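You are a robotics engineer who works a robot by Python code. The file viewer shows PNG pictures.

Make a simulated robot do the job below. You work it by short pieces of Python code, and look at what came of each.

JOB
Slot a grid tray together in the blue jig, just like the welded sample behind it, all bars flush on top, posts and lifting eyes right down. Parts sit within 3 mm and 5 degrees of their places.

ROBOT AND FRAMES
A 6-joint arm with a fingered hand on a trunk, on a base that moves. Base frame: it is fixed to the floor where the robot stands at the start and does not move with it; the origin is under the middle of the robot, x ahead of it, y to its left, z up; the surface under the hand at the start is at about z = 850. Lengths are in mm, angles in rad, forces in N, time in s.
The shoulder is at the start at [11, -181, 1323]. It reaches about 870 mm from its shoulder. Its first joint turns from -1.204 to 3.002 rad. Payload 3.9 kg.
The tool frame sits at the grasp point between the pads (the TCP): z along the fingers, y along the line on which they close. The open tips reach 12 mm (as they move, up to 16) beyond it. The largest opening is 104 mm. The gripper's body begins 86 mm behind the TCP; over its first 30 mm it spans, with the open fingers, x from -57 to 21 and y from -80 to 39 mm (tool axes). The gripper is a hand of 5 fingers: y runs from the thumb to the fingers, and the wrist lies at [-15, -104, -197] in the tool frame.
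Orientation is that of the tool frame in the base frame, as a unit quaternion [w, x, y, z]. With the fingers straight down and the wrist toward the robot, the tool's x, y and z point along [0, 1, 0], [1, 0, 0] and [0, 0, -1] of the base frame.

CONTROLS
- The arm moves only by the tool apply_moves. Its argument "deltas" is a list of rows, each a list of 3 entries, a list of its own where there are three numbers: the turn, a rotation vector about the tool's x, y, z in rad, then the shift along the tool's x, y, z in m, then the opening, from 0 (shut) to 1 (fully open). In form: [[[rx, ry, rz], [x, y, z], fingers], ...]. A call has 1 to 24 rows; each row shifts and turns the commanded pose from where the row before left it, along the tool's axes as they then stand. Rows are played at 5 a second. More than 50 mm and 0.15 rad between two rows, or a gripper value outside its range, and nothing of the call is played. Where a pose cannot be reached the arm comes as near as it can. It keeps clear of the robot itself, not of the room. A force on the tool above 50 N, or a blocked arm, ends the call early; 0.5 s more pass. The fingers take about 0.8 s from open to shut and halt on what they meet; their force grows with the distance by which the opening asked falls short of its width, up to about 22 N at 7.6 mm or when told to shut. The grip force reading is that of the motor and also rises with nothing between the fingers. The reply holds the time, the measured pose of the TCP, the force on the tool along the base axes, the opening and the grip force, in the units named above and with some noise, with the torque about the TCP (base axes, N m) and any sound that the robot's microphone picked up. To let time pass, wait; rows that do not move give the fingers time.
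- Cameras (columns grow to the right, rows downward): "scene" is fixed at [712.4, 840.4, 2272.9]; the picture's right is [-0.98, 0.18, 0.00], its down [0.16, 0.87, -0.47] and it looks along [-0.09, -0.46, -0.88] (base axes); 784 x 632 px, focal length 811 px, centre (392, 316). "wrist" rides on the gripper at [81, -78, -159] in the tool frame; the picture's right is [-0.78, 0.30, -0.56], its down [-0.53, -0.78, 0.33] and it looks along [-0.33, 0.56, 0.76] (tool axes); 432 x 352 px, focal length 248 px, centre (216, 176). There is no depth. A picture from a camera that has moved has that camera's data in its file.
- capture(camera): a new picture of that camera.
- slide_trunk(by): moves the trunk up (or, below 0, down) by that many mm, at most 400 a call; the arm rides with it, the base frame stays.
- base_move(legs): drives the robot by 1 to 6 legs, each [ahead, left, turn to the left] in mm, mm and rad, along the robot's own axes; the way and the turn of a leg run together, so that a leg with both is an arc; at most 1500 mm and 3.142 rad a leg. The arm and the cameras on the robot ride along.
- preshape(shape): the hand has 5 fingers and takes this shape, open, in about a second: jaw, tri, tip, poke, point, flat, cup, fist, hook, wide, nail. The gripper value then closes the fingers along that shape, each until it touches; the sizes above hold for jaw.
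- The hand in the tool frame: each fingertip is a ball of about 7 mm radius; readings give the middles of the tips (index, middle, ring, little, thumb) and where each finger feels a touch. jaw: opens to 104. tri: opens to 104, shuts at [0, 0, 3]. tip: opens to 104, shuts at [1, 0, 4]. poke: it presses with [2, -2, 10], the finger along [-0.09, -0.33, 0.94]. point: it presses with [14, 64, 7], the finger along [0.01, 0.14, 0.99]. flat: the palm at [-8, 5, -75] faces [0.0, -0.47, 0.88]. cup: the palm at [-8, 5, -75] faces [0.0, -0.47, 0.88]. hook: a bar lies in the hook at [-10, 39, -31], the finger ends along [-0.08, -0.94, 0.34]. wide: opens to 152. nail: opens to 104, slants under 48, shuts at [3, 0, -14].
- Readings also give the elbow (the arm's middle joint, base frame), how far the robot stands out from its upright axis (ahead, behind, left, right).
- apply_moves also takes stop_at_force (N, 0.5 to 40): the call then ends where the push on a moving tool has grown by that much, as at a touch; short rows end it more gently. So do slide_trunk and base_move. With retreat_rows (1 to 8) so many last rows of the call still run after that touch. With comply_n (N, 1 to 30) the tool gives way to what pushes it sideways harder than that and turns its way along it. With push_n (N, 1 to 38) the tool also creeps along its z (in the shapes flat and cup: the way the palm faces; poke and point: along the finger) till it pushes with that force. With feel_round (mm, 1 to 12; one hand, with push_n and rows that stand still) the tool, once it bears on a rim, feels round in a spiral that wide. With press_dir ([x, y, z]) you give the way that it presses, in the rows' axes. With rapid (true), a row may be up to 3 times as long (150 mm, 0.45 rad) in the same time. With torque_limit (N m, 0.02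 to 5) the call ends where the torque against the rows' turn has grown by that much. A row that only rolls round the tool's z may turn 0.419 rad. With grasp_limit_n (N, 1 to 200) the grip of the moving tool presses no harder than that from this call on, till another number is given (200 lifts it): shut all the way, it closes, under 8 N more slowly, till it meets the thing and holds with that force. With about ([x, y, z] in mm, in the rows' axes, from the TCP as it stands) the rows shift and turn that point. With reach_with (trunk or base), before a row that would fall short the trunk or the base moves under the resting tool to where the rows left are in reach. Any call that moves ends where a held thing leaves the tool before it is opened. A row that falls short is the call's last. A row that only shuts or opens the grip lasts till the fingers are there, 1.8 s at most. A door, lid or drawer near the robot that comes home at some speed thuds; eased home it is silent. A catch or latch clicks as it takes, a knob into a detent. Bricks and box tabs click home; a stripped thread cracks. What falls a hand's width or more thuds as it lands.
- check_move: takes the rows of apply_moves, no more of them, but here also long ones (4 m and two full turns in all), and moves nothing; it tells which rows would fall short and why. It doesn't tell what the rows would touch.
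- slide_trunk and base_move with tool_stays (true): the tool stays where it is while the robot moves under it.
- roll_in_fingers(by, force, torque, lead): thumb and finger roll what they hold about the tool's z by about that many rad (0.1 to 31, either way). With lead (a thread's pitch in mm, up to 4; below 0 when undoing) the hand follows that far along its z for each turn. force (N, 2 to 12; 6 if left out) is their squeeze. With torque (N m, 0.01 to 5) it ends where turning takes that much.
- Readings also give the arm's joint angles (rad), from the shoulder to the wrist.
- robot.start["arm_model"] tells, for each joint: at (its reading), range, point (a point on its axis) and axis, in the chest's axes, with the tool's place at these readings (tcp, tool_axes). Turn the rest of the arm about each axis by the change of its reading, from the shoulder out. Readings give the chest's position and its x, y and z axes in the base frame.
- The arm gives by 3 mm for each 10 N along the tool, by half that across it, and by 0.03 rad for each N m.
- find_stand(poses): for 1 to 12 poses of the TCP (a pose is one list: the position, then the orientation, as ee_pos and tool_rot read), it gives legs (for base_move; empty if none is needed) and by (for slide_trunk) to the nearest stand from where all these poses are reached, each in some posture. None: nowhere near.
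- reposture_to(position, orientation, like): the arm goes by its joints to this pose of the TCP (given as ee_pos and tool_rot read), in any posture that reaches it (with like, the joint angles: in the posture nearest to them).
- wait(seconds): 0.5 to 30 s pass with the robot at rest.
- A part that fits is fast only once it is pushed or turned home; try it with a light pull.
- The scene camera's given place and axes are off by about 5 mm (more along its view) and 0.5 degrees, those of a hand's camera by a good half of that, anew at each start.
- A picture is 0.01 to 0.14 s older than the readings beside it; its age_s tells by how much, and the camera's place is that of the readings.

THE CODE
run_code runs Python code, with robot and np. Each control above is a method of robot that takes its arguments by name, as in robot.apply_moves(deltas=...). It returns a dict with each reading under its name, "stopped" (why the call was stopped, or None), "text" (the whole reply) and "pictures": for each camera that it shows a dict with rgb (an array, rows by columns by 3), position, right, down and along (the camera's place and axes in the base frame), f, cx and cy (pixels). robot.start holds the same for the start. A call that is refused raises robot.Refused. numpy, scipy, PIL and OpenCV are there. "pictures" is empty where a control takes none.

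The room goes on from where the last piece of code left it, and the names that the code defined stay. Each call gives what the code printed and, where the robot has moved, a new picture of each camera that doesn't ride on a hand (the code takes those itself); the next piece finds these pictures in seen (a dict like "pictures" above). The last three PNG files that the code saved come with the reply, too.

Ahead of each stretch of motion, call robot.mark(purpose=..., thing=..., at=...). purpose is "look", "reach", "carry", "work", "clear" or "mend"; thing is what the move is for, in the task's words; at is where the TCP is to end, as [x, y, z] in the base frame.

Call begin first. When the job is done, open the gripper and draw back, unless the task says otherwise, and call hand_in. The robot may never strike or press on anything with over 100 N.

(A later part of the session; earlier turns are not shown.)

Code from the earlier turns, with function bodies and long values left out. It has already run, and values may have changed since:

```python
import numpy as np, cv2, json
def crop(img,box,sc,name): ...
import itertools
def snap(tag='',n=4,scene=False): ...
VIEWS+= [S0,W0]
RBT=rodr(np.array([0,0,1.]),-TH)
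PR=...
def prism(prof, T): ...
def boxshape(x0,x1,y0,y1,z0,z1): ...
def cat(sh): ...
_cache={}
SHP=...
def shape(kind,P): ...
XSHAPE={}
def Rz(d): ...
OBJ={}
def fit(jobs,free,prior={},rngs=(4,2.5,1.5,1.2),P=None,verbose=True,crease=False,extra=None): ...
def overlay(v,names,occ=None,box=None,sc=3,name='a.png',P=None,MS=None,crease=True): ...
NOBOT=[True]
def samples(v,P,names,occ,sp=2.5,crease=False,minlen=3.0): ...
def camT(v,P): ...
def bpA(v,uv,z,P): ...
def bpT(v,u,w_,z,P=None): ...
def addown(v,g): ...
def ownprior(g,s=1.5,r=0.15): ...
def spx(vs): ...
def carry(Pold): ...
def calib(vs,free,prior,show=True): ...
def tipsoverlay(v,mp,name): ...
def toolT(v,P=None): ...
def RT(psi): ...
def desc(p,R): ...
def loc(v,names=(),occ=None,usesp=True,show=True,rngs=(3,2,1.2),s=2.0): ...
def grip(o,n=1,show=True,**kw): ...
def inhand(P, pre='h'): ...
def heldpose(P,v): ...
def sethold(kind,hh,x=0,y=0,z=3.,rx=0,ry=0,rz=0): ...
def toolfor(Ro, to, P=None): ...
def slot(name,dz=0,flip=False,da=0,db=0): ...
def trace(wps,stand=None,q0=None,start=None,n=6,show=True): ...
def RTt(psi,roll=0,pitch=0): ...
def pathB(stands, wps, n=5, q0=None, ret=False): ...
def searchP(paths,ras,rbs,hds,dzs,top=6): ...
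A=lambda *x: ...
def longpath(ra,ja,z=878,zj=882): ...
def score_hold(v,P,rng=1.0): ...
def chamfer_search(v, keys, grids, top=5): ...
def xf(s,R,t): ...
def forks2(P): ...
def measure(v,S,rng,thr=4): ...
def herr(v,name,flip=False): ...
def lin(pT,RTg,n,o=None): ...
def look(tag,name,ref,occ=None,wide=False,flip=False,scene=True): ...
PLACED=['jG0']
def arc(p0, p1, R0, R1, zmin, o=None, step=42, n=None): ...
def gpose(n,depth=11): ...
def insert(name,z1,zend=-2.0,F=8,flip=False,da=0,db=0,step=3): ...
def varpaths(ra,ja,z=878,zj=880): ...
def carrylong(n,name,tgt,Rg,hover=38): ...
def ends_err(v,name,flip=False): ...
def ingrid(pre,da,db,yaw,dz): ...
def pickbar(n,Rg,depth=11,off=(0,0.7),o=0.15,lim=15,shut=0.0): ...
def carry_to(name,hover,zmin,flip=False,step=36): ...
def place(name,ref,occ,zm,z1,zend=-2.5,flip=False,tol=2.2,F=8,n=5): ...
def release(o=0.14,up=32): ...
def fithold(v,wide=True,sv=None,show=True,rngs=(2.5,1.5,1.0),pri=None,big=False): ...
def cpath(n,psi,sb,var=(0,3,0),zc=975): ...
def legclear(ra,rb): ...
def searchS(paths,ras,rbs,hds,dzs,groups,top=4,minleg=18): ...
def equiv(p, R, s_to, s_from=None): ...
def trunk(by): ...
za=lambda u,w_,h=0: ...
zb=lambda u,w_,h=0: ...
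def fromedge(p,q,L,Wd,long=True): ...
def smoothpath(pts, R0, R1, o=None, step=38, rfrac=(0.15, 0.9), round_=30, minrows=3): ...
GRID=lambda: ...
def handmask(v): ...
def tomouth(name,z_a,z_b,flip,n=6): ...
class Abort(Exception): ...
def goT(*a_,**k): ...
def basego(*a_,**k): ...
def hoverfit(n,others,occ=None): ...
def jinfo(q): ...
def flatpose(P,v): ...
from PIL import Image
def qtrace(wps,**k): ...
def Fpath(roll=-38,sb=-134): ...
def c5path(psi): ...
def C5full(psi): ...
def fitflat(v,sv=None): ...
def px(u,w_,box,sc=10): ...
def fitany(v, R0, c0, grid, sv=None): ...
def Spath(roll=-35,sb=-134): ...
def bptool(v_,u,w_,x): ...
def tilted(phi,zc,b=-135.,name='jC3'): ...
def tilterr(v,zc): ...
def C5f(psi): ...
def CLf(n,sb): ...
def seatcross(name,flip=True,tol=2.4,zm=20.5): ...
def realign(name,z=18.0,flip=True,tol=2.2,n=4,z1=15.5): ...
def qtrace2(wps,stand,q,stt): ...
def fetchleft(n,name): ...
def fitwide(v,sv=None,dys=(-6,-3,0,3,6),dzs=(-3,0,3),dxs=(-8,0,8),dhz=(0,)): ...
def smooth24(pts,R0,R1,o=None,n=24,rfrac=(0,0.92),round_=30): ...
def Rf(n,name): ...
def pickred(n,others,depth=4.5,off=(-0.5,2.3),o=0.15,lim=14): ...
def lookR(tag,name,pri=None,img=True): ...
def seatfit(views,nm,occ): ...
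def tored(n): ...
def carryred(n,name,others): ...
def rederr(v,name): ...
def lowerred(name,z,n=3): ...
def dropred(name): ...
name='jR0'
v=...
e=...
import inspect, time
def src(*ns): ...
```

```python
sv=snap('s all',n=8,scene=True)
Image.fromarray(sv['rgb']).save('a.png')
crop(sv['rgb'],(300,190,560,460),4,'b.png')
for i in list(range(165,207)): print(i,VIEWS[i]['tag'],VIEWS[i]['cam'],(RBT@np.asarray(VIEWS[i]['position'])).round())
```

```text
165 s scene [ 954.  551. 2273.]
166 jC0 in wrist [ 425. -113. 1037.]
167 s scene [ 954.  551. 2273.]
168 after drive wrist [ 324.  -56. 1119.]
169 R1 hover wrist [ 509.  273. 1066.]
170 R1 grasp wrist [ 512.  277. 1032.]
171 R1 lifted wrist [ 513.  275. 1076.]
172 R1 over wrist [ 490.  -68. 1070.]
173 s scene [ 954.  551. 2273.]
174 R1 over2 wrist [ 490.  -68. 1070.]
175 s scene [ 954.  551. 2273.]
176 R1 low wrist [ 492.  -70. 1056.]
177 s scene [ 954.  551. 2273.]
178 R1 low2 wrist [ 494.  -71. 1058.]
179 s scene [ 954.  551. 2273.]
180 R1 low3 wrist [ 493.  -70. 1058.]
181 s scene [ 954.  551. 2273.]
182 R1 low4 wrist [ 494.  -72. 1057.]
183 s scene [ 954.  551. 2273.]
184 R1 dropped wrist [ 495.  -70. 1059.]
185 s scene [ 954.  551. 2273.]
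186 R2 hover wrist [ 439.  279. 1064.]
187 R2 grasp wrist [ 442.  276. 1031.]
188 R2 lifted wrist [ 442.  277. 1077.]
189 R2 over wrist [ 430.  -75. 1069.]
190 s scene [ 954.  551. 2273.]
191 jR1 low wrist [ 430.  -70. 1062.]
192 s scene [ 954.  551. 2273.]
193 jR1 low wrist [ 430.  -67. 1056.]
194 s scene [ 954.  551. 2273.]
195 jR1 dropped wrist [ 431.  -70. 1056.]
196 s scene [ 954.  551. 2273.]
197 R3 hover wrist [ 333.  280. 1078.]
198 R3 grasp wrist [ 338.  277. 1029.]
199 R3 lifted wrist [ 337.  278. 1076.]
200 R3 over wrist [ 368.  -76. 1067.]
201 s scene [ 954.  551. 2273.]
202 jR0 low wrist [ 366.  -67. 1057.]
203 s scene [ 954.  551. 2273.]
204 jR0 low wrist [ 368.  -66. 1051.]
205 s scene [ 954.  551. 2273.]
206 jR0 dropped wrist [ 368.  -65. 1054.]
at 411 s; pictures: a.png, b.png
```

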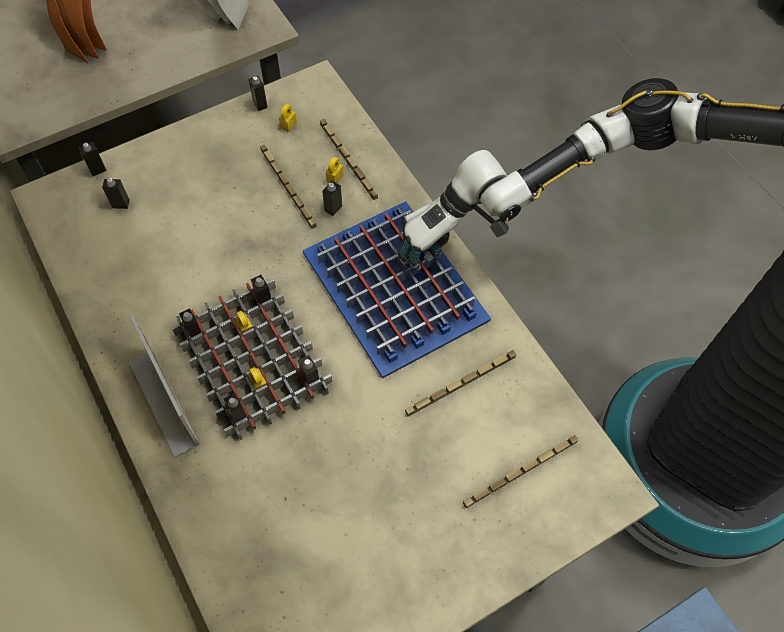

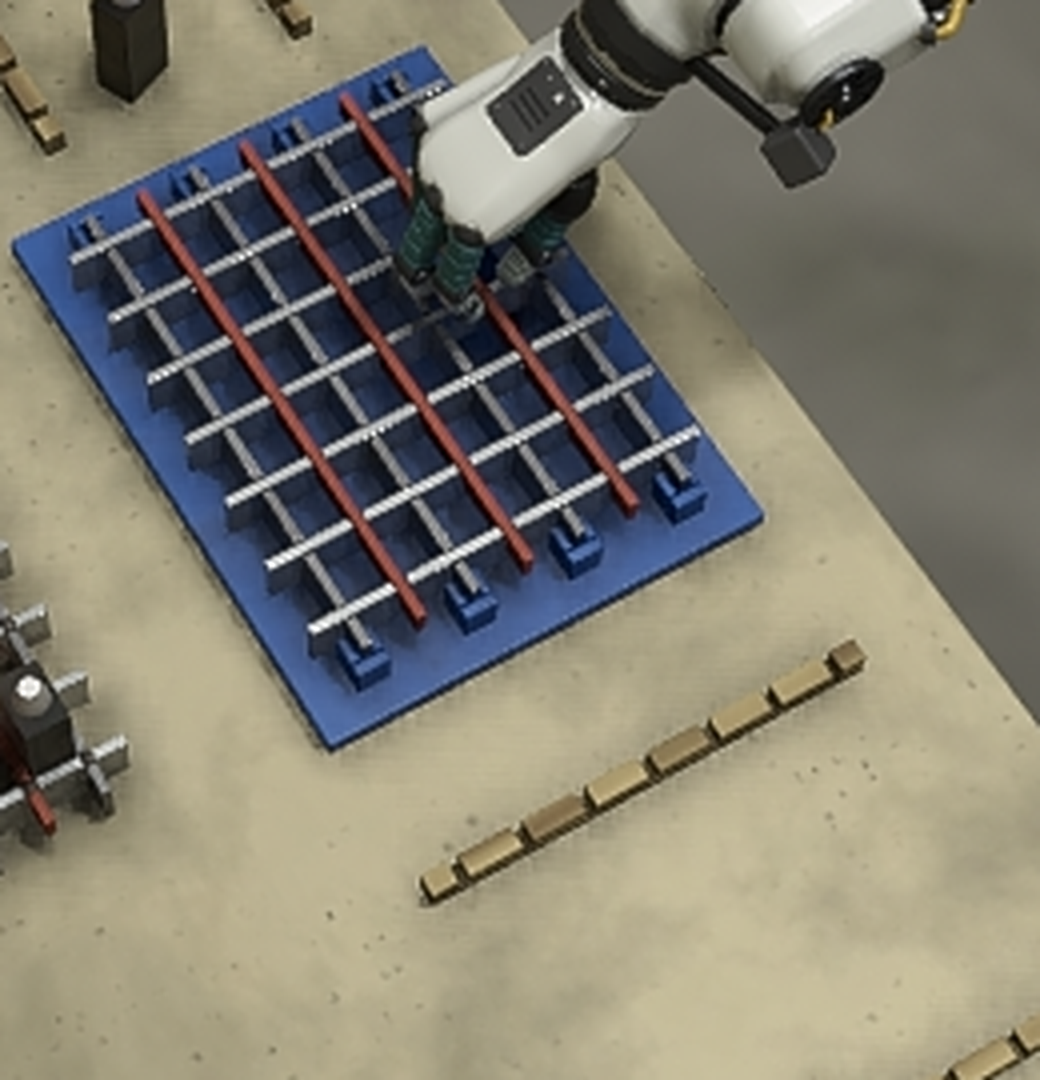

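```python
SLOTS={'Pa':(-75,-100),'Pb':(-75,100),'Pc':(75,-100),'Pd':(75,100),'Ea':(15,60),'Eb':(-15,-60)}
def mkslot(pre,nm,da,db):
    def f(P,v):
        R=Rz(P[pre+'y']); z=P['zt']+(P['jt']+P['jz'] if pre=='j' else 0)
        return R@Rz(90),np.array([P[pre+'a'],P[pre+'b'],z])+R@np.array([da,db,0])
    OBJ[pre+nm]=('post' if nm[0]=='P' else 'eye',f)
for nm,(da,db) in SLOTS.items():
    mkslot('j',nm,da,db); mkslot('m',nm,da,db)
SAMP=[k for k in OBJ if k[0]=='m']
print(SAMP)
g='v%d'%(len(VIEWS)-1); addown(sv,g); sv['piv_'+g]=A(520,-154,885)
G=GRID()
fit([(sv,G,G)],[g+'a',g+'b',g+'y'],{g+'a':1,g+'b':1,g+'y':0.1},rngs=(1.5,1.0),crease=True)
overlay(sv,SAMP,SAMP,(160,260,345,450),6,'a.png')
crop(sv['rgb'],(160,260,345,450),6,'b.png')
overlay(VIEWS[172],SAMP,SAMP,None,3,'c.png')
```

```text
['mG0', 'mG1', 'mG2', 'mG3', 'mC0', 'mC1', 'mC2', 'mC3', 'mC4', 'mC5', 'mC6', 'mR0', 'mR1', 'mR2', 'mPa', 'mPb', 'mPc', 'mPd', 'mEa', 'mEb']
n 1355 mad 0.119 v208a=0.06±0.08 v208b=-0.42±0.09 v208y=-0.00±0.04
at 411 s; pictures: a.png, b.png, c.png
```

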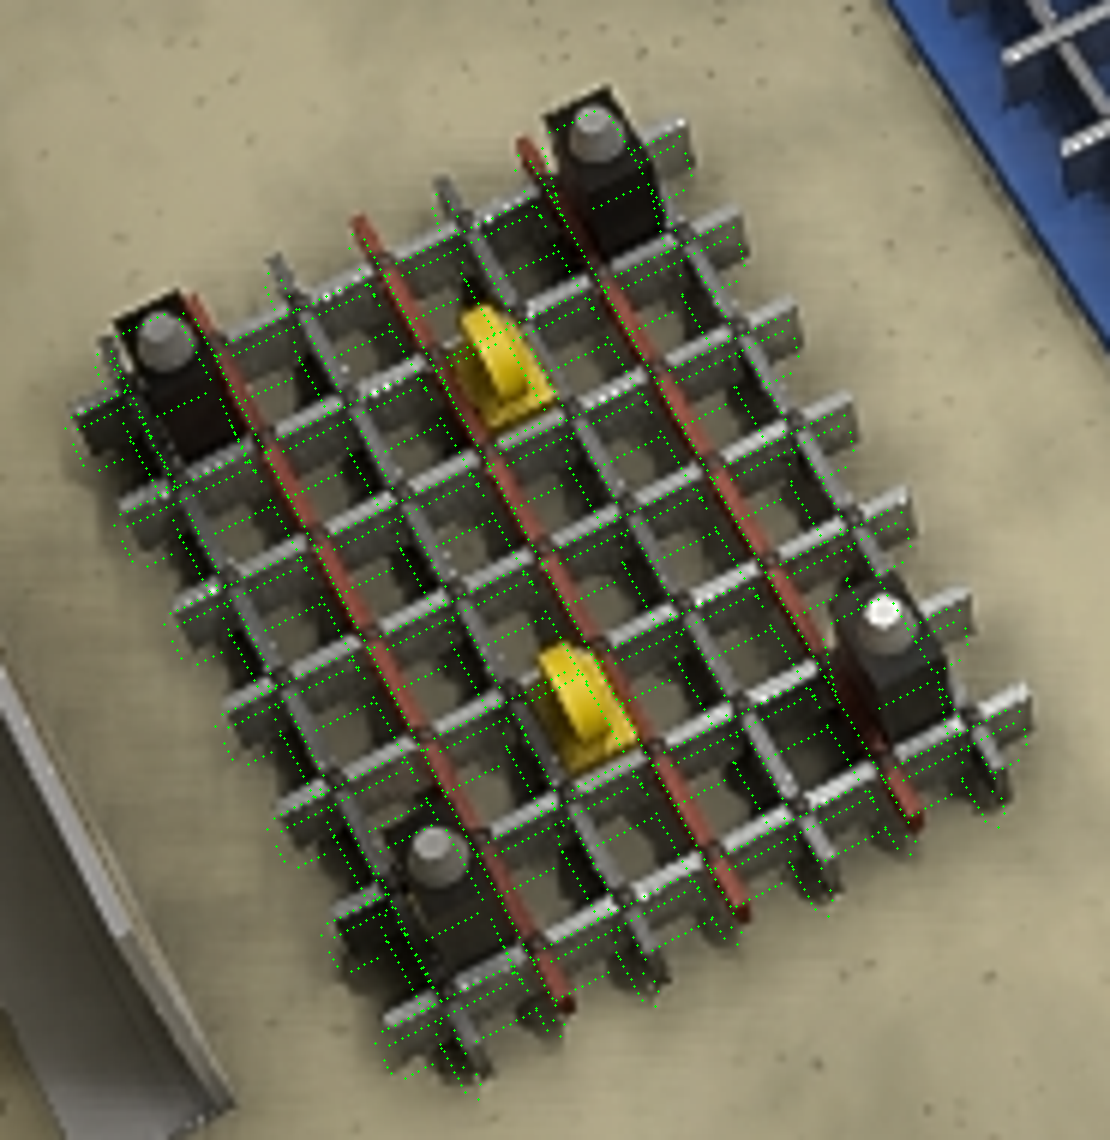

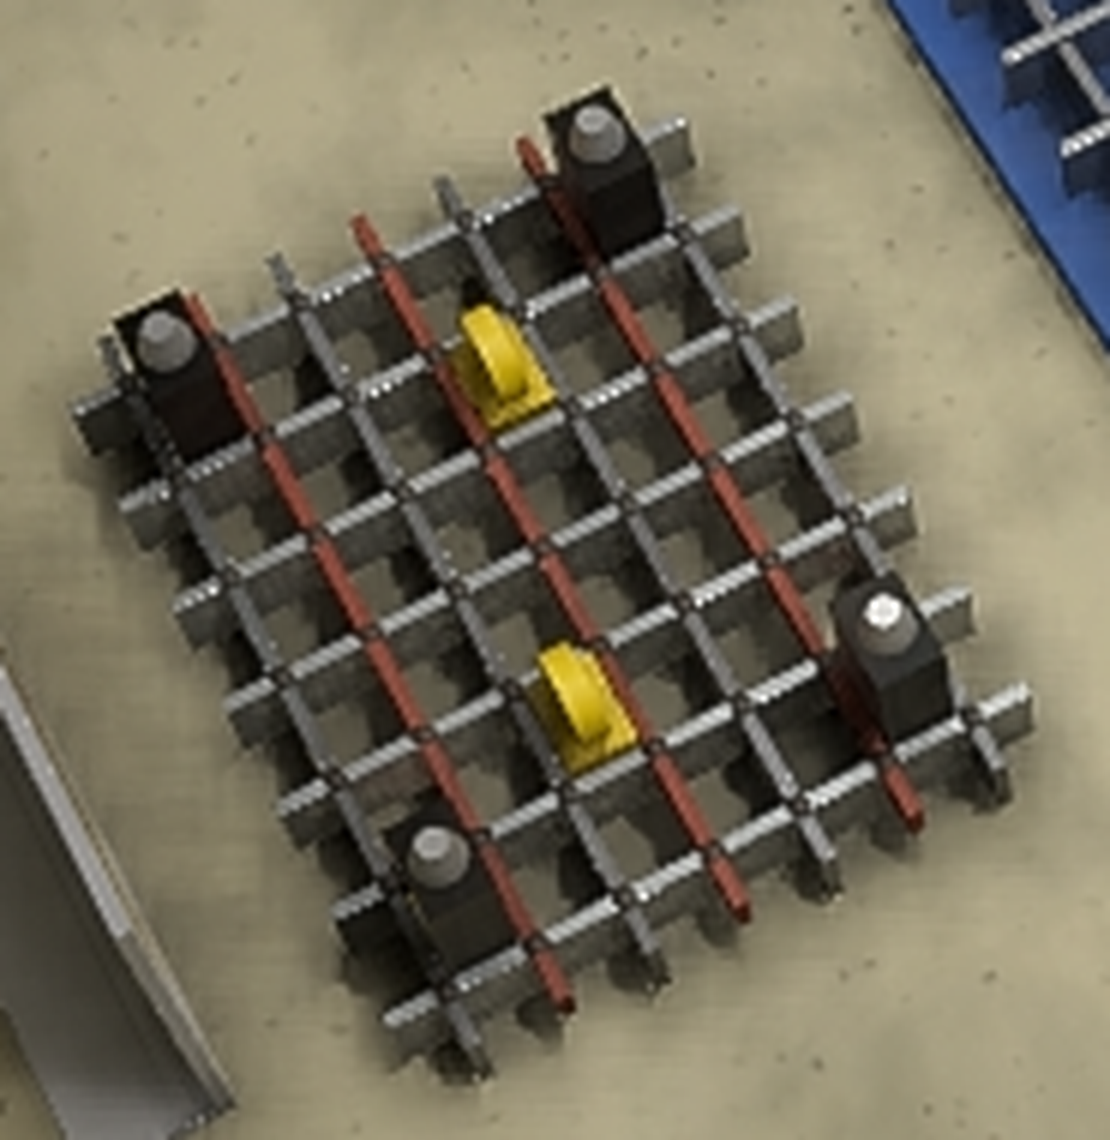

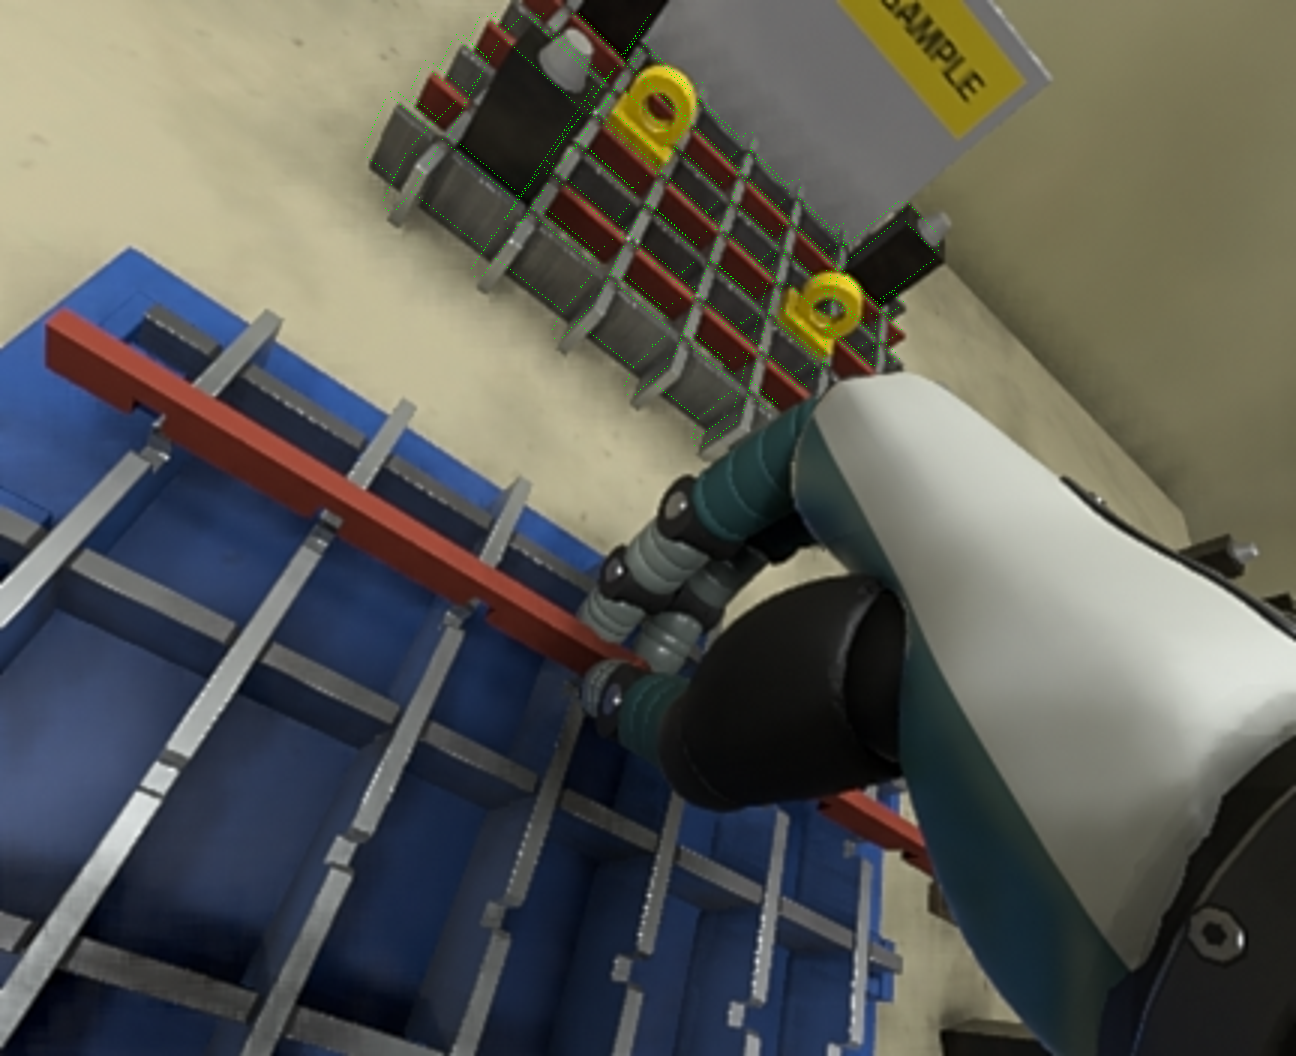

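```python
LOOSE=['P1','P2','P3','P4','E1','E2']
res=[]
for i,v in enumerate(VIEWS):
    if v['cam']!='wrist': continue
    p,R=camT(v,PR)
    for n in LOOSE:
        c=A(PR[n+'a'],PR[n+'b'],880); d=R.T@(c-p)
        if d[2]>0:
            u=d[:2]/d[2]*248+[216,176]
            if 20<u[0]<412 and 20<u[1]<332 and np.linalg.norm(d)<260: res.append((n,i,round(np.linalg.norm(d)),u.round()))
for r_ in sorted(res,key=lambda x:(x[0],x[2])): print(r_)
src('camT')
```

```text
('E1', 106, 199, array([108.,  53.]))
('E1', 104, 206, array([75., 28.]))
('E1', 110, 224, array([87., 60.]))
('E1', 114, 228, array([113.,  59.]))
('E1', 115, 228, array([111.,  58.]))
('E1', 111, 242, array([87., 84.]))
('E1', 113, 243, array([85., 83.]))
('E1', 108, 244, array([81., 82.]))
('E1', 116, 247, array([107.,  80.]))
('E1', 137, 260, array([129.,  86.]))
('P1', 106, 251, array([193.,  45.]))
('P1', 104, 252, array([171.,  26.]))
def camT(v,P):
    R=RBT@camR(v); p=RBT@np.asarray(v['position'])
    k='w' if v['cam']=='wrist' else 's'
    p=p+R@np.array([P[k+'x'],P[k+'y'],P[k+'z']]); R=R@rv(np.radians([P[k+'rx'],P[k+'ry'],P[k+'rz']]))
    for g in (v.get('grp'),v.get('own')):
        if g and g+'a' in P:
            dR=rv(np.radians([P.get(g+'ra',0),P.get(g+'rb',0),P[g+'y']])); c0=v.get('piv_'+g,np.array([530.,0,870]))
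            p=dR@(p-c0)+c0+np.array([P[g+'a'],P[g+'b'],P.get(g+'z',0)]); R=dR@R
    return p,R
at 411 s; pictures: none, as the robot has not moved
```

```python
def proj1(v,c):
    p,R=camT(v,PR); d=R.T@(np.asarray(c,float)-p); return d[:2]/d[2]*v['f']+[v['cx'],v['cy']]
def tile(items,half=45,sc=6,name='a.png',ov=None,cols=3):
    ims=[]
    for v,c in items:
        u=proj1(v,c); h,w_=v['rgb'].shape[:2]
        x0=int(np.clip(u[0]-half,0,w_-2*half)); y0=int(np.clip(u[1]-half,0,h-2*half)); box=(x0,y0,x0+2*half,y0+2*half)
        ims.append(overlay(v,ov,ov,box,sc,None) if ov else np.array(Image.fromarray(v['rgb']).crop(box).resize((2*half*sc,)*2,Image.BICUBIC)))
    while len(ims)%cols: ims.append(np.zeros_like(ims[0]))
    Image.fromarray(np.vstack([np.hstack(ims[i:i+cols]) for i in range(0,len(ims),cols)])).save(name)
cc=lambda n,z=880:A(PR[n+'a'],PR[n+'b'],z)
tile([(VIEWS[106],cc('E1')),(VIEWS[110],cc('E1')),(VIEWS[137],cc('E1')),(VIEWS[106],cc('P1',890)),(VIEWS[81],cc('E2')),(VIEWS[81],cc('P4',890))],half=45,sc=5)
tile([(VIEWS[106],cc('E1')),(VIEWS[110],cc('E1')),(VIEWS[137],cc('E1')),(VIEWS[106],cc('P1',890)),(VIEWS[81],cc('E2')),(VIEWS[81],cc('P4',890))],half=45,sc=5,ov=LOOSE,name='b.png')
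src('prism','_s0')
```

```text
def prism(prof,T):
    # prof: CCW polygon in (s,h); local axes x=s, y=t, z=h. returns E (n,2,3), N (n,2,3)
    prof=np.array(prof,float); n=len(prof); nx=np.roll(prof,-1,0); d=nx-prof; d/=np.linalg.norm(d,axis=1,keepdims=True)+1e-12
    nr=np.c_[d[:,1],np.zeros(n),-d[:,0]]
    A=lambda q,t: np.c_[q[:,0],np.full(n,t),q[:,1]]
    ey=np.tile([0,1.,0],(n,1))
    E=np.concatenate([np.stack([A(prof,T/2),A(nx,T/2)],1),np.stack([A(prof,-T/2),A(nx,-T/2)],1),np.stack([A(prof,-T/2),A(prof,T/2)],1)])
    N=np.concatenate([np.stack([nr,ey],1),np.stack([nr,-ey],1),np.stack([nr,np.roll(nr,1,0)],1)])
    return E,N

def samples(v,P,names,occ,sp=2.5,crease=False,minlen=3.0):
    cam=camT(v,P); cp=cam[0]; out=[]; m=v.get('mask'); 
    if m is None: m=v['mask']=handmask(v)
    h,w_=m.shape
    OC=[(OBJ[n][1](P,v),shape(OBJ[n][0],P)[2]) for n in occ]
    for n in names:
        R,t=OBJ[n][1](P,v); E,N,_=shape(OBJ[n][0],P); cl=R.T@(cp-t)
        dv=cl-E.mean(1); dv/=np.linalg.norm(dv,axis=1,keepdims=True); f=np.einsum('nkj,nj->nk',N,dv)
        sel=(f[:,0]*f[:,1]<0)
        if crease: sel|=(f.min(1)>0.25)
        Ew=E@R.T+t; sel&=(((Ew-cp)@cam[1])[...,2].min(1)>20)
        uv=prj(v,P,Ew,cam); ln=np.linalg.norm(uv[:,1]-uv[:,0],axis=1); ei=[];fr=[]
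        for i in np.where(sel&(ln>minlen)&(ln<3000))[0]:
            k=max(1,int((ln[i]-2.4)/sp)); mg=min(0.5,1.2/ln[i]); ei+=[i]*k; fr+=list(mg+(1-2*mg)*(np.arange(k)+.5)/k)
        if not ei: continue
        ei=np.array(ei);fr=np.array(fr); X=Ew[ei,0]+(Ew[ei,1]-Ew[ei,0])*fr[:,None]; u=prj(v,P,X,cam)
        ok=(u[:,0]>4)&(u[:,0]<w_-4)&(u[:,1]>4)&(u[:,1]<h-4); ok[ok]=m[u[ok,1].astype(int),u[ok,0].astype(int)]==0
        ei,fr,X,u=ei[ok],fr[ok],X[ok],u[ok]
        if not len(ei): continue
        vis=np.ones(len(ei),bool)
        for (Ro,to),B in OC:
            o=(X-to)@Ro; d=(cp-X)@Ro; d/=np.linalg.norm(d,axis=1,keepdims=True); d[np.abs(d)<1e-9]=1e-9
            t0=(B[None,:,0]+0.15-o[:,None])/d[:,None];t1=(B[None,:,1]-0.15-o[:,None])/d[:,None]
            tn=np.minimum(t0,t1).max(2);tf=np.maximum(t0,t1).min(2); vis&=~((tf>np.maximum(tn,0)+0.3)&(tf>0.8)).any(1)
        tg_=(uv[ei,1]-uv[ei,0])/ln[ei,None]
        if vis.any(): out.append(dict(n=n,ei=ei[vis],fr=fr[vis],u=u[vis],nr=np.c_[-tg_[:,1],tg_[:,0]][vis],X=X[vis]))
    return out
at 411 s; pictures: a.png, b.png
```

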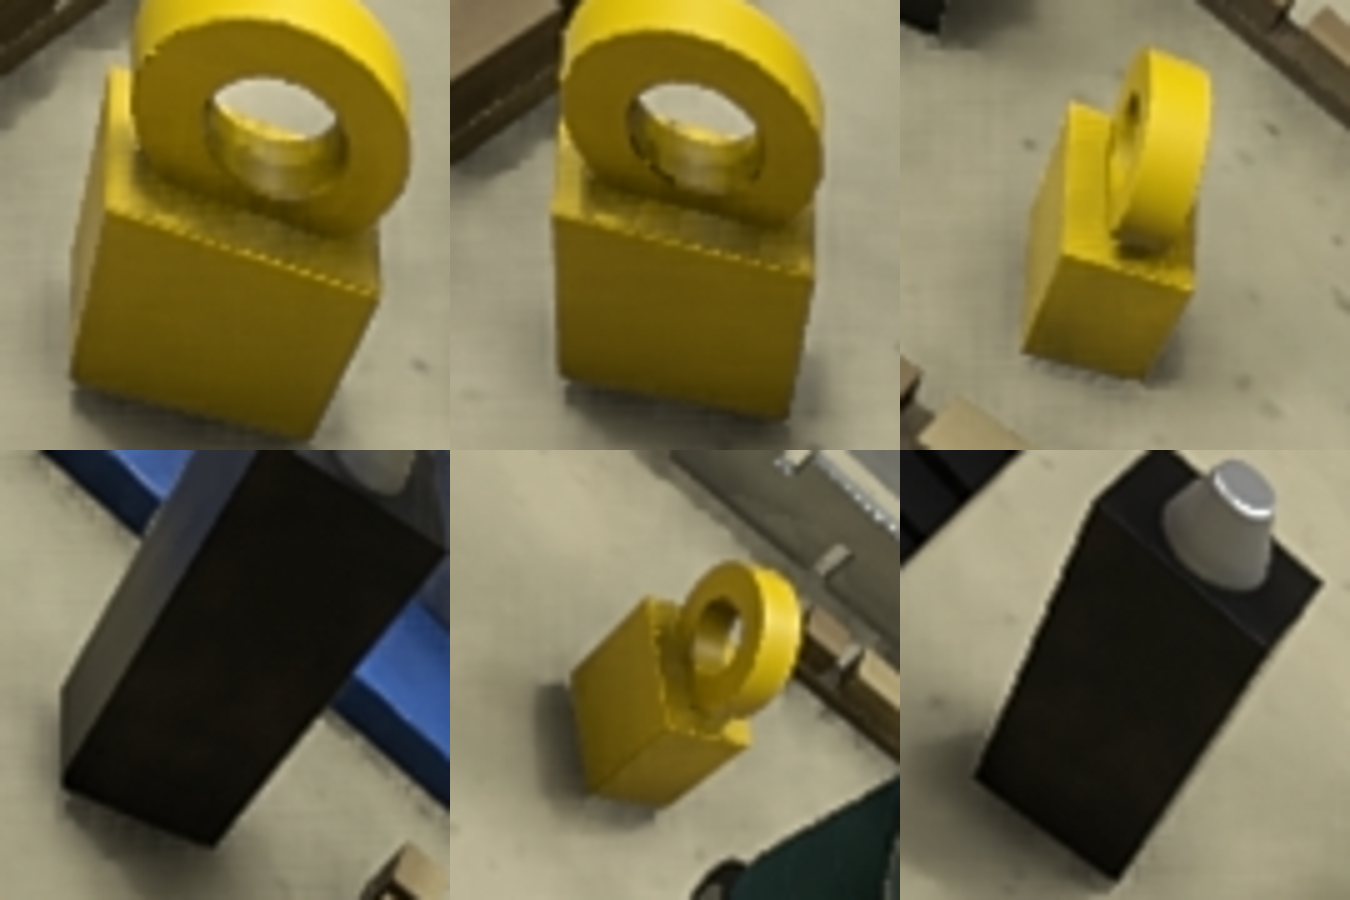

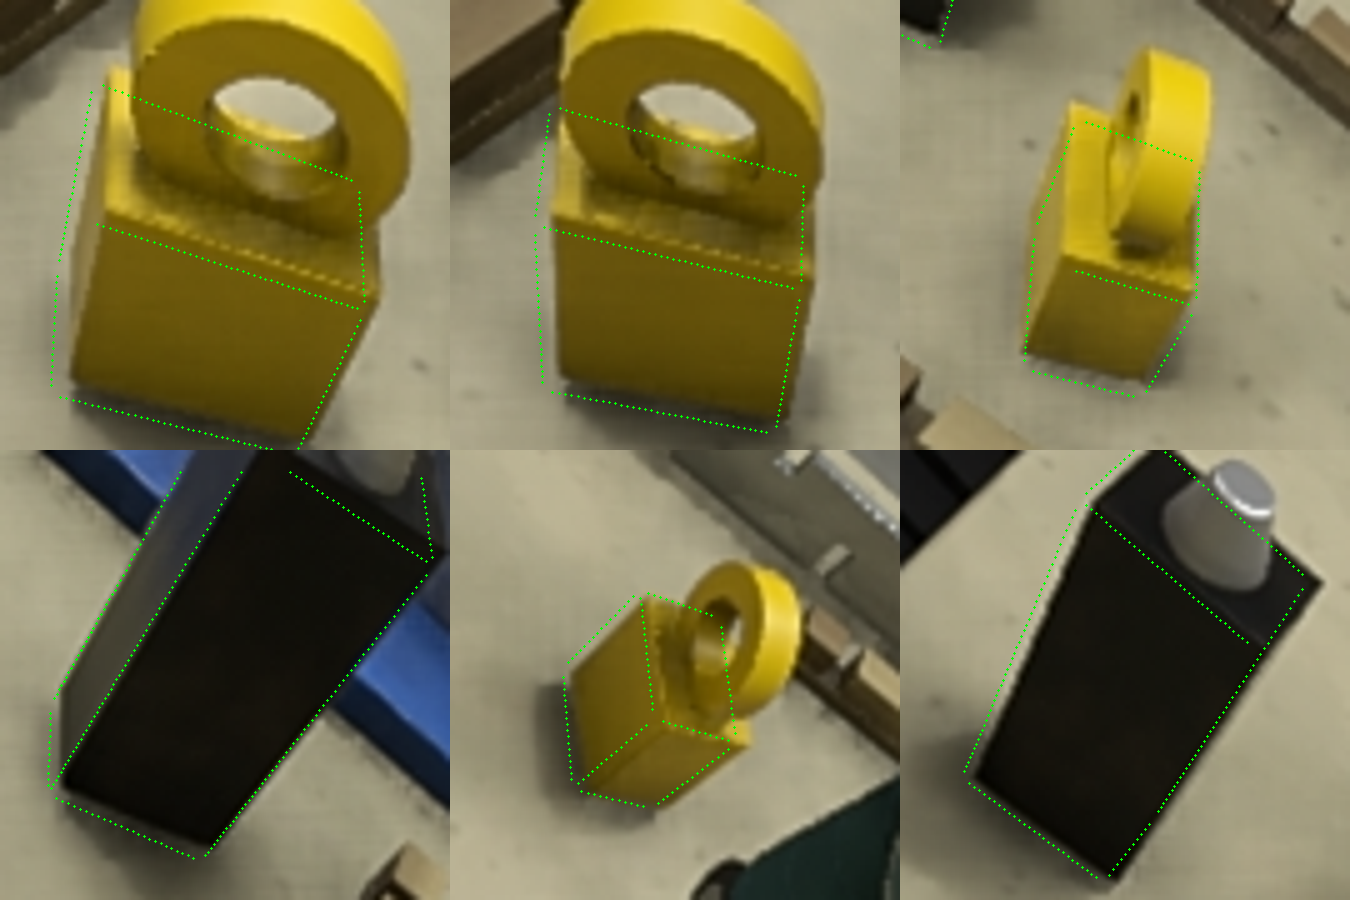

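```python
def ringshape(ro,ri,t,zc,zmin,n=16):
    out=[]
    a0=np.arcsin(np.clip((zmin-zc)/ro,-1,1)); th=np.linspace(a0,np.pi-a0,n+1)
    prof=np.c_[ro*np.cos(th),zc+ro*np.sin(th)]/1.0
    k=1/np.cos((th[1]-th[0])/2)**(2/3); prof=np.c_[k*ro*np.cos(th),zc+k*ro*np.sin(th)]
    E,N=prism(prof,t); m=len(prof); keep=np.ones(3*m,bool); keep[[m-1,2*m-1]]=False
    E,N=E[keep],N[keep]
    th=np.linspace(0,-2*np.pi,13)[:-1]; k=1/np.cos(np.pi/12)**(2/3); E2,N2=prism(np.c_[k*ri*np.cos(th),zc+k*ri*np.sin(th)],t); E2,N2=E2[:24],N2[:24]
    B=[]
    for a_ in np.radians([20,45,70]):
        x,z=ro*np.cos(a_),ro*np.sin(a_); B.append([[-x,-t/2,max(zmin,zc-z)],[x,t/2,zc+z]])
    B=np.array(B); B[:,0,1]+=0.05;B[:,1,1]-=0.05
    return np.concatenate([E,E2]),np.concatenate([N,N2]),B
def coneshape(r0,r1,z0,z1,n=12):
    th=np.linspace(0,2*np.pi,n+1); k=1/np.cos(np.pi/n)**(2/3); c=lambda r,z,t:np.c_[k*r*np.cos(t),k*r*np.sin(t),np.full(len(t),z)]
    tm=(th[:-1]+th[1:])/2; s=(r0-r1)/(z1-z0); nr=np.c_[np.cos(tm),np.sin(tm),np.full(n,s)]; nr/=np.linalg.norm(nr,axis=1,keepdims=True); up=np.tile([0,0,1.],(n,1))
    E=np.concatenate([np.stack([c(r1,z1,th[:-1]),c(r1,z1,th[1:])],1),np.stack([c(r0,z0,th[:-1]),c(r0,z0,th[1:])],1),np.stack([c(r0,z0,th[:-1]),c(r1,z1,th[:-1])],1)])
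    N=np.concatenate([np.stack([nr,up],1),np.stack([nr,up],1),np.stack([nr,np.roll(nr,1,0)],1)])
    q=0.7; return E,N,np.array([[[-q*r1,-q*r1,z0],[q*r1,q*r1,z1]],[[-q*r0*0.85,-q*r0*0.85,z0],[q*r0*0.85,q*r0*0.85,(z0+z1)/2]]])
def nosmooth(s,thr=0.8):
    return s
PR.update(er=16.,eri=8.,et=10.,ec=46.,ez0=2.5,pz0=2.5,pr0=9.,pr1=5.,pc=87.)
SHP['post']=('pl','pw','ph','pz0','pr0','pr1','pc'); XSHAPE['post']=lambda P: cat([boxshape(-P['pl']/2,P['pl']/2,-P['pw']/2,P['pw']/2,P['pz0'],P['ph']),coneshape(P['pr0'],P['pr1'],P['ph'],P['pc'])])
SHP['eye']=('el','ew','eh','ez0','er','eri','et','ec'); XSHAPE['eye']=lambda P: cat([boxshape(-P['el']/2,P['el']/2,-P['ew']/2,P['ew']/2,P['ez0'],P['eh']),ringshape(P['er'],P['eri'],P['et'],P['ec'],P['eh'])])
_cache.clear()
# drop smooth crease edges (nearly coplanar faces) from sampling
_s1=samples
def samples(v,P,names,occ,sp=2.5,crease=False,minlen=3.0):
    out=[]; cp=camT(v,P)[0]
    for s in _s1(v,P,names,occ,sp,crease,minlen):
        kind=OBJ[s['n']][0]
        if kind in('post','eye'):
            E,N,_=shape(kind,P); R,t=OBJ[s['n']][1](P,v); cl=R.T@(cp-t); Ei,Ni=E[s['ei']],N[s['ei']]
            dv=cl-Ei.mean(1); f=np.einsum('nkj,nj->nk',Ni,dv); k=~(((Ni[:,0]*Ni[:,1]).sum(1)>0.8)&(f[:,0]*f[:,1]>0))
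            if not k.any(): continue
            s={kk:(vv[k] if kk!='n' else vv) for kk,vv in s.items()}
        out.append(s)
    return out
print(NOBOT)
for i in (81,82,104,106,108,110,114,116,137): print(i,VIEWS[i]['tag'],VIEWS[i].get('own'),VIEWS[i].get('grp'),[round(PR.get('v%d'%i+k,np.nan),2) for k in('a','b','z','ra','rb','y')])
its=[(VIEWS[106],cc('E1',885)),(VIEWS[110],cc('E1',885)),(VIEWS[137],cc('E1')),(VIEWS[110],cc('P1',900)),(VIEWS[81],cc('E2')),(VIEWS[81],cc('P4',895))]
tile(its,half=50,sc=5,ov=LOOSE,name='b.png')
```

```text
[False]
81 C4 hover v81 None [np.float64(-2.4), np.float64(4.34), np.float64(0.24), np.float64(0.0), np.float64(0.03), np.float64(0.07)]
82 C4 lifted v82 None [np.float64(-3.0), np.float64(2.94), np.float64(0.45), np.float64(0.07), np.float64(0.04), np.float64(0.02)]
104 F drawn v104 None [np.float64(0.94), np.float64(3.2), np.float64(0.16), np.float64(0.05), np.float64(-0.0), np.float64(0.01)]
106 F ramp v106 None [np.float64(0.18), np.float64(2.87), np.float64(1.73), np.float64(-0.02), np.float64(-0.05), np.float64(0.03)]
108 F ramp hover v108 None [np.float64(1.18), np.float64(2.09), np.float64(-0.32), np.float64(-0.01), np.float64(-0.06), np.float64(-0.05)]
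110 F regrip v110 None [np.float64(-0.05), np.float64(3.48), np.float64(-1.0), np.float64(-0.02), np.float64(-0.05), np.float64(-0.06)]
114 F regrip2 v114 None [np.float64(-0.07), np.float64(3.38), np.float64(0.62), np.float64(-0.02), np.float64(-0.09), np.float64(0.04)]
116 F held2 v116 None [np.float64(-0.24), np.float64(3.73), np.float64(1.29), np.float64(-0.04), np.float64(-0.2), np.float64(0.03)]
137 C5 hover v137 None [np.float64(-0.02), np.float64(0.08), np.float64(-1.35), np.float64(-0.15), np.float64(-0.04), np.float64(-0.04)]
at 411 s; pictures: b.png
```

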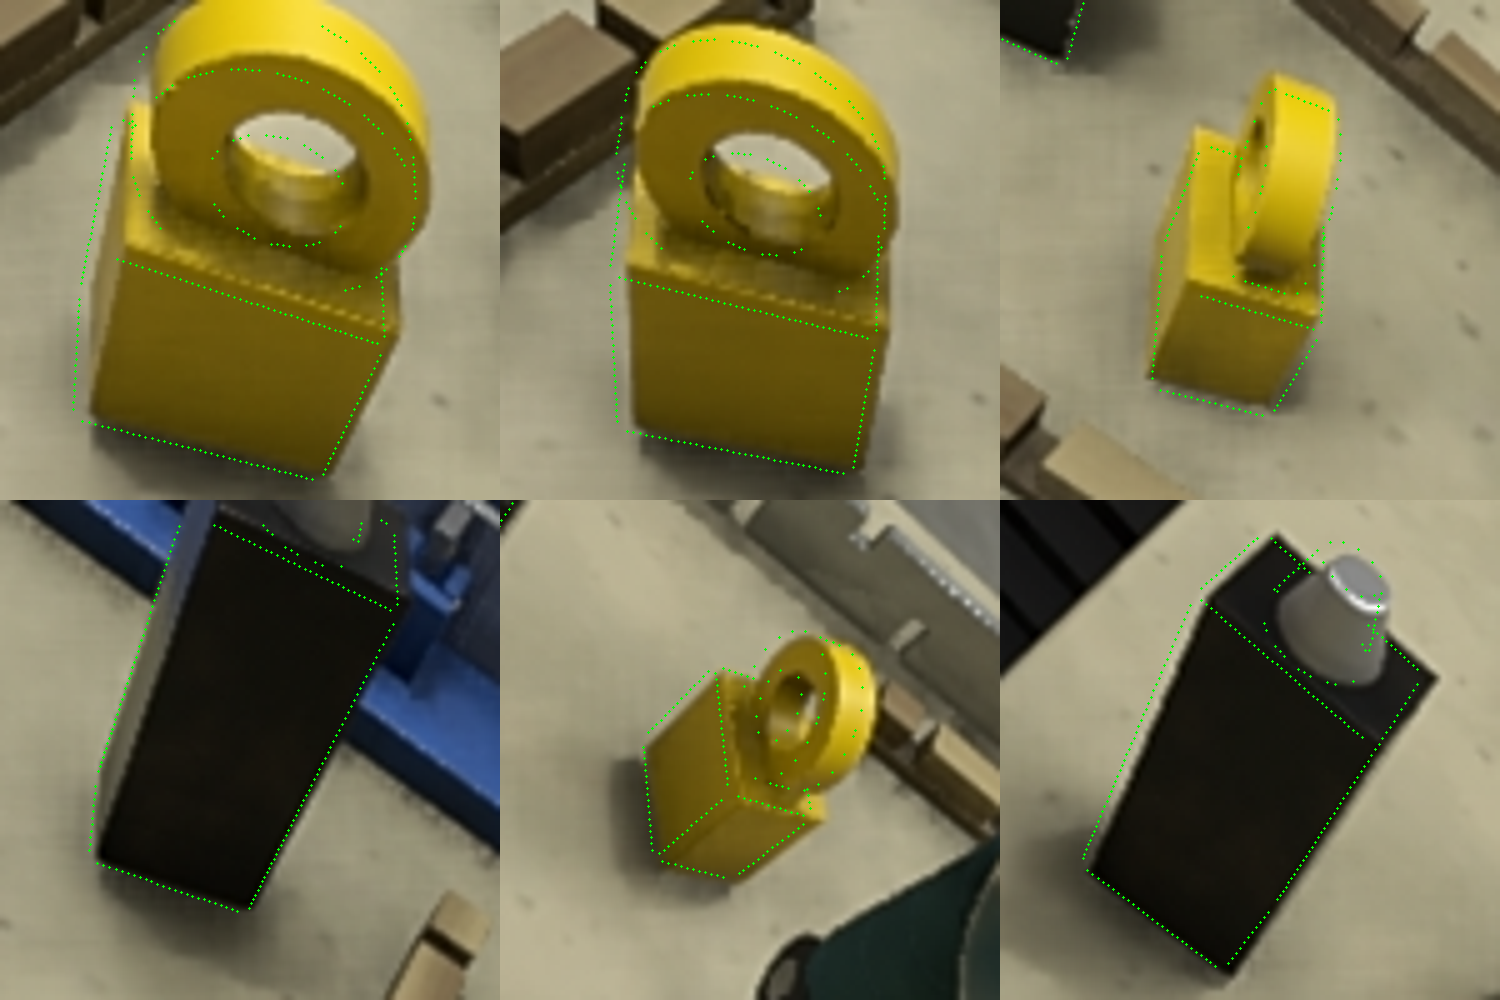

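```python
v1=[VIEWS[i] for i in (104,106,108,110,114,116,137)]; v2=[VIEWS[i] for i in (81,82)]
pos=lambda n:[n+k for k in 'aby']
fit([(v,['E1','P1'],['E1','P1']) for v in v1]+[(v,['E2','P4'],['E2','P4']) for v in v2],pos('E1')+pos('P1')+pos('E2')+pos('P4'),{},rngs=(5,4,3,2),crease=True)
dims=['el','ew','eh','ez0','er','eri','et','ec','pl','pw','ph','pz0','pr0','pr1','pc']
own=[];pri={}
for v in v1+v2:
    g=v['own']; ks=[g+k for k in 'abz']; own+=ks; pri|={k:0.7 for k in ks}
pri|={k:2 for k in dims}
fit([(v,['E1','P1'],['E1','P1']) for v in v1]+[(v,['E2','P4'],['E2','P4']) for v in v2],pos('E1')+pos('P1')+pos('E2')+pos('P4')+dims+own,pri,rngs=(3,2,1.5,1.2),crease=True)
tile(its,half=50,sc=5,ov=LOOSE,name='b.png')
```

```text
n 1649 mad 0.284 E1a=495.08±0.05 E1b=-452.67±0.06 E1y=29.08±0.27 P1a=537.45±0.05 P1b=-383.64±0.11 P1y=24.75±0.32 E2a=514.11±0.26 E2b=-637.10±0.13 E2y=30.82±0.89 P4a=542.89±0.20 P4b=-726.29±0.07 P4y=88.41±0.49
n 1766 mad 0.115 E1a=495.65±0.31 E1b=-454.00±0.46 E1y=29.21±0.28 P1a=537.45±0.27 P1b=-383.34±0.60 P1y=24.00±0.29 E2a=515.08±0.89 E2b=-637.47±0.56 E2y=30.39±0.90 P4a=543.93±0.79 P4b=-726.00±0.51 P4y=89.27±0.63 el=33.34±0.13 ew=23.10±0.28 eh=34.95±0.48 ez0=2.24±0.58 er=15.84±0.08 eri=8.58±0.10 et=9.90±0.17 ec=47.78±0.45 pl=32.95±0.14 pw=22.96±0.20 ph=74.49±0.38 pz0=1.77±0.55 pr0=8.95±0.17 pr1=4.56±0.23 pc=87.09±0.43 v104a=0.85±0.29 v104b=3.04±0.37 v104z=0.07±0.36 v106a=0.29±0.28 v106b=3.04±0.35 v106z=1.29±0.31 v108a=1.15±0.31 v108b=2.03±0.37 v108z=-0.49±0.35 v110a=-0.03±0.30 v110b=3.39±0.35 v110z=-1.18±0.32 v114a=-0.05±0.30 v114b=3.38±0.37 v114z=0.44±0.32 v116a=-0.16±0.30 v116b=3.91±0.38 v116z=0.98±0.36 v137a=-0.13±0.59 v137b=0.06±0.44 v137z=-1.47±0.51 v81a=-2.38±0.54 v81b=4.38±0.50 v81z=0.78±0.43 v82a=-3.02±0.54 v82b=2.90±0.50 v82z=0.94±0.45
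at 411 s; pictures: b.png
```

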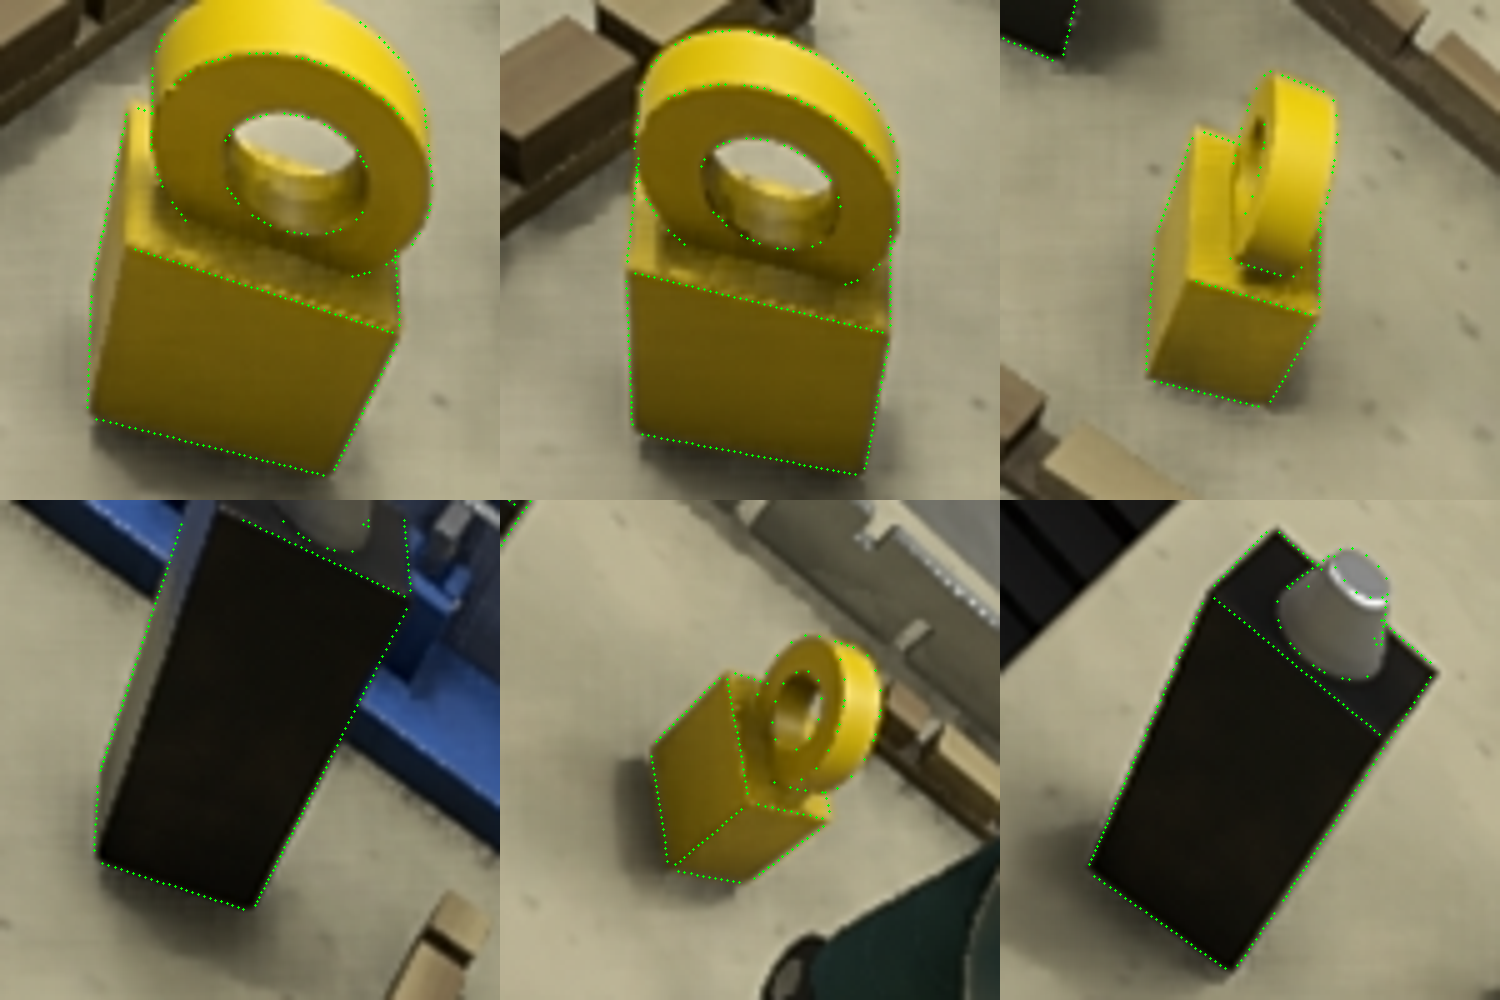

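```python
for n in ('P2','P3'): pass
fit([(sv,LOOSE,LOOSE)],sum([pos(n) for n in ('P2','P3')],[]),{},rngs=(2,1.5,1),crease=True)
P_=dict(PR); fit([(sv,LOOSE,LOOSE)],sum([pos(n) for n in ('P1','P4','E1','E2')],[]),{},rngs=(2,1.5,1),crease=True,P=P_)
GH={'post':62.,'eye':58.}
def slotp(s): return OBJ['j'+s][1](PR,None)[1]
def pp(n,s,k1,k2):
    kind=OBJ[n][0]; h=GH[kind]+3.5; ps=PR[n+'y']+k1; p=A(PR[n+'a'],PR[n+'b'],PR['zt']+h); t=slotp(s)+[0,0,h]
    return [(p+[0,0,45],RT(ps)),(p,RT(ps)),(p+[0,0,70],RT(ps)),(t+[0,0,55],RT(k2)),(t,RT(k2))]
st=[s for s in itertools.product(range(-200,101,50),range(-800,1,50),np.arange(-0.6,1.7,0.2),(-62,-130)) if legclear(s[0],s[1])>=18]
print(len(st)); t0=time.time()
RES={}
for n,k1 in (('P1',-90),('P1',90),('P4',-90),('P4',90),('E2',-90),('E2',90)):
    kind=OBJ[n][0]; h=GH[kind]+3.5; ps=PR[n+'y']+k1; p=A(PR[n+'a'],PR[n+'b'],PR['zt']+h)
    RES[n,k1]=pathB(st,[(p+[0,0,60],RT(ps)),(p,RT(ps))]).min(1)
    print(n,k1,(RES[n,k1]>0.1).sum(),round(time.time()-t0,1))
```

```text
n 197 mad 0.169 P2a=925.73±0.37 P2b=-620.76±0.73 P2y=-31.68±2.05 P3a=936.08±0.66 P3b=-732.55±0.83 P3y=0.43±3.45
n 195 mad 0.096 P1a=537.23±0.50 P1b=-384.70±0.75 P1y=26.09±2.37 P4a=544.87±0.50 P4b=-726.23±1.03 P4y=87.47±2.05 E1a=495.62±0.78 E1b=-454.59±0.84 E1y=30.05±3.34 E2a=516.17±0.73 E2b=-638.69±0.97 E2y=29.75±3.04
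2736
P1 -90 172 2.2
P1 90 233 4.3
P4 -90 383 6.5
P4 90 13 8.6
E2 -90 331 11.0
E2 90 84 13.4
at 411 s; pictures: none, as the robot has not moved
```

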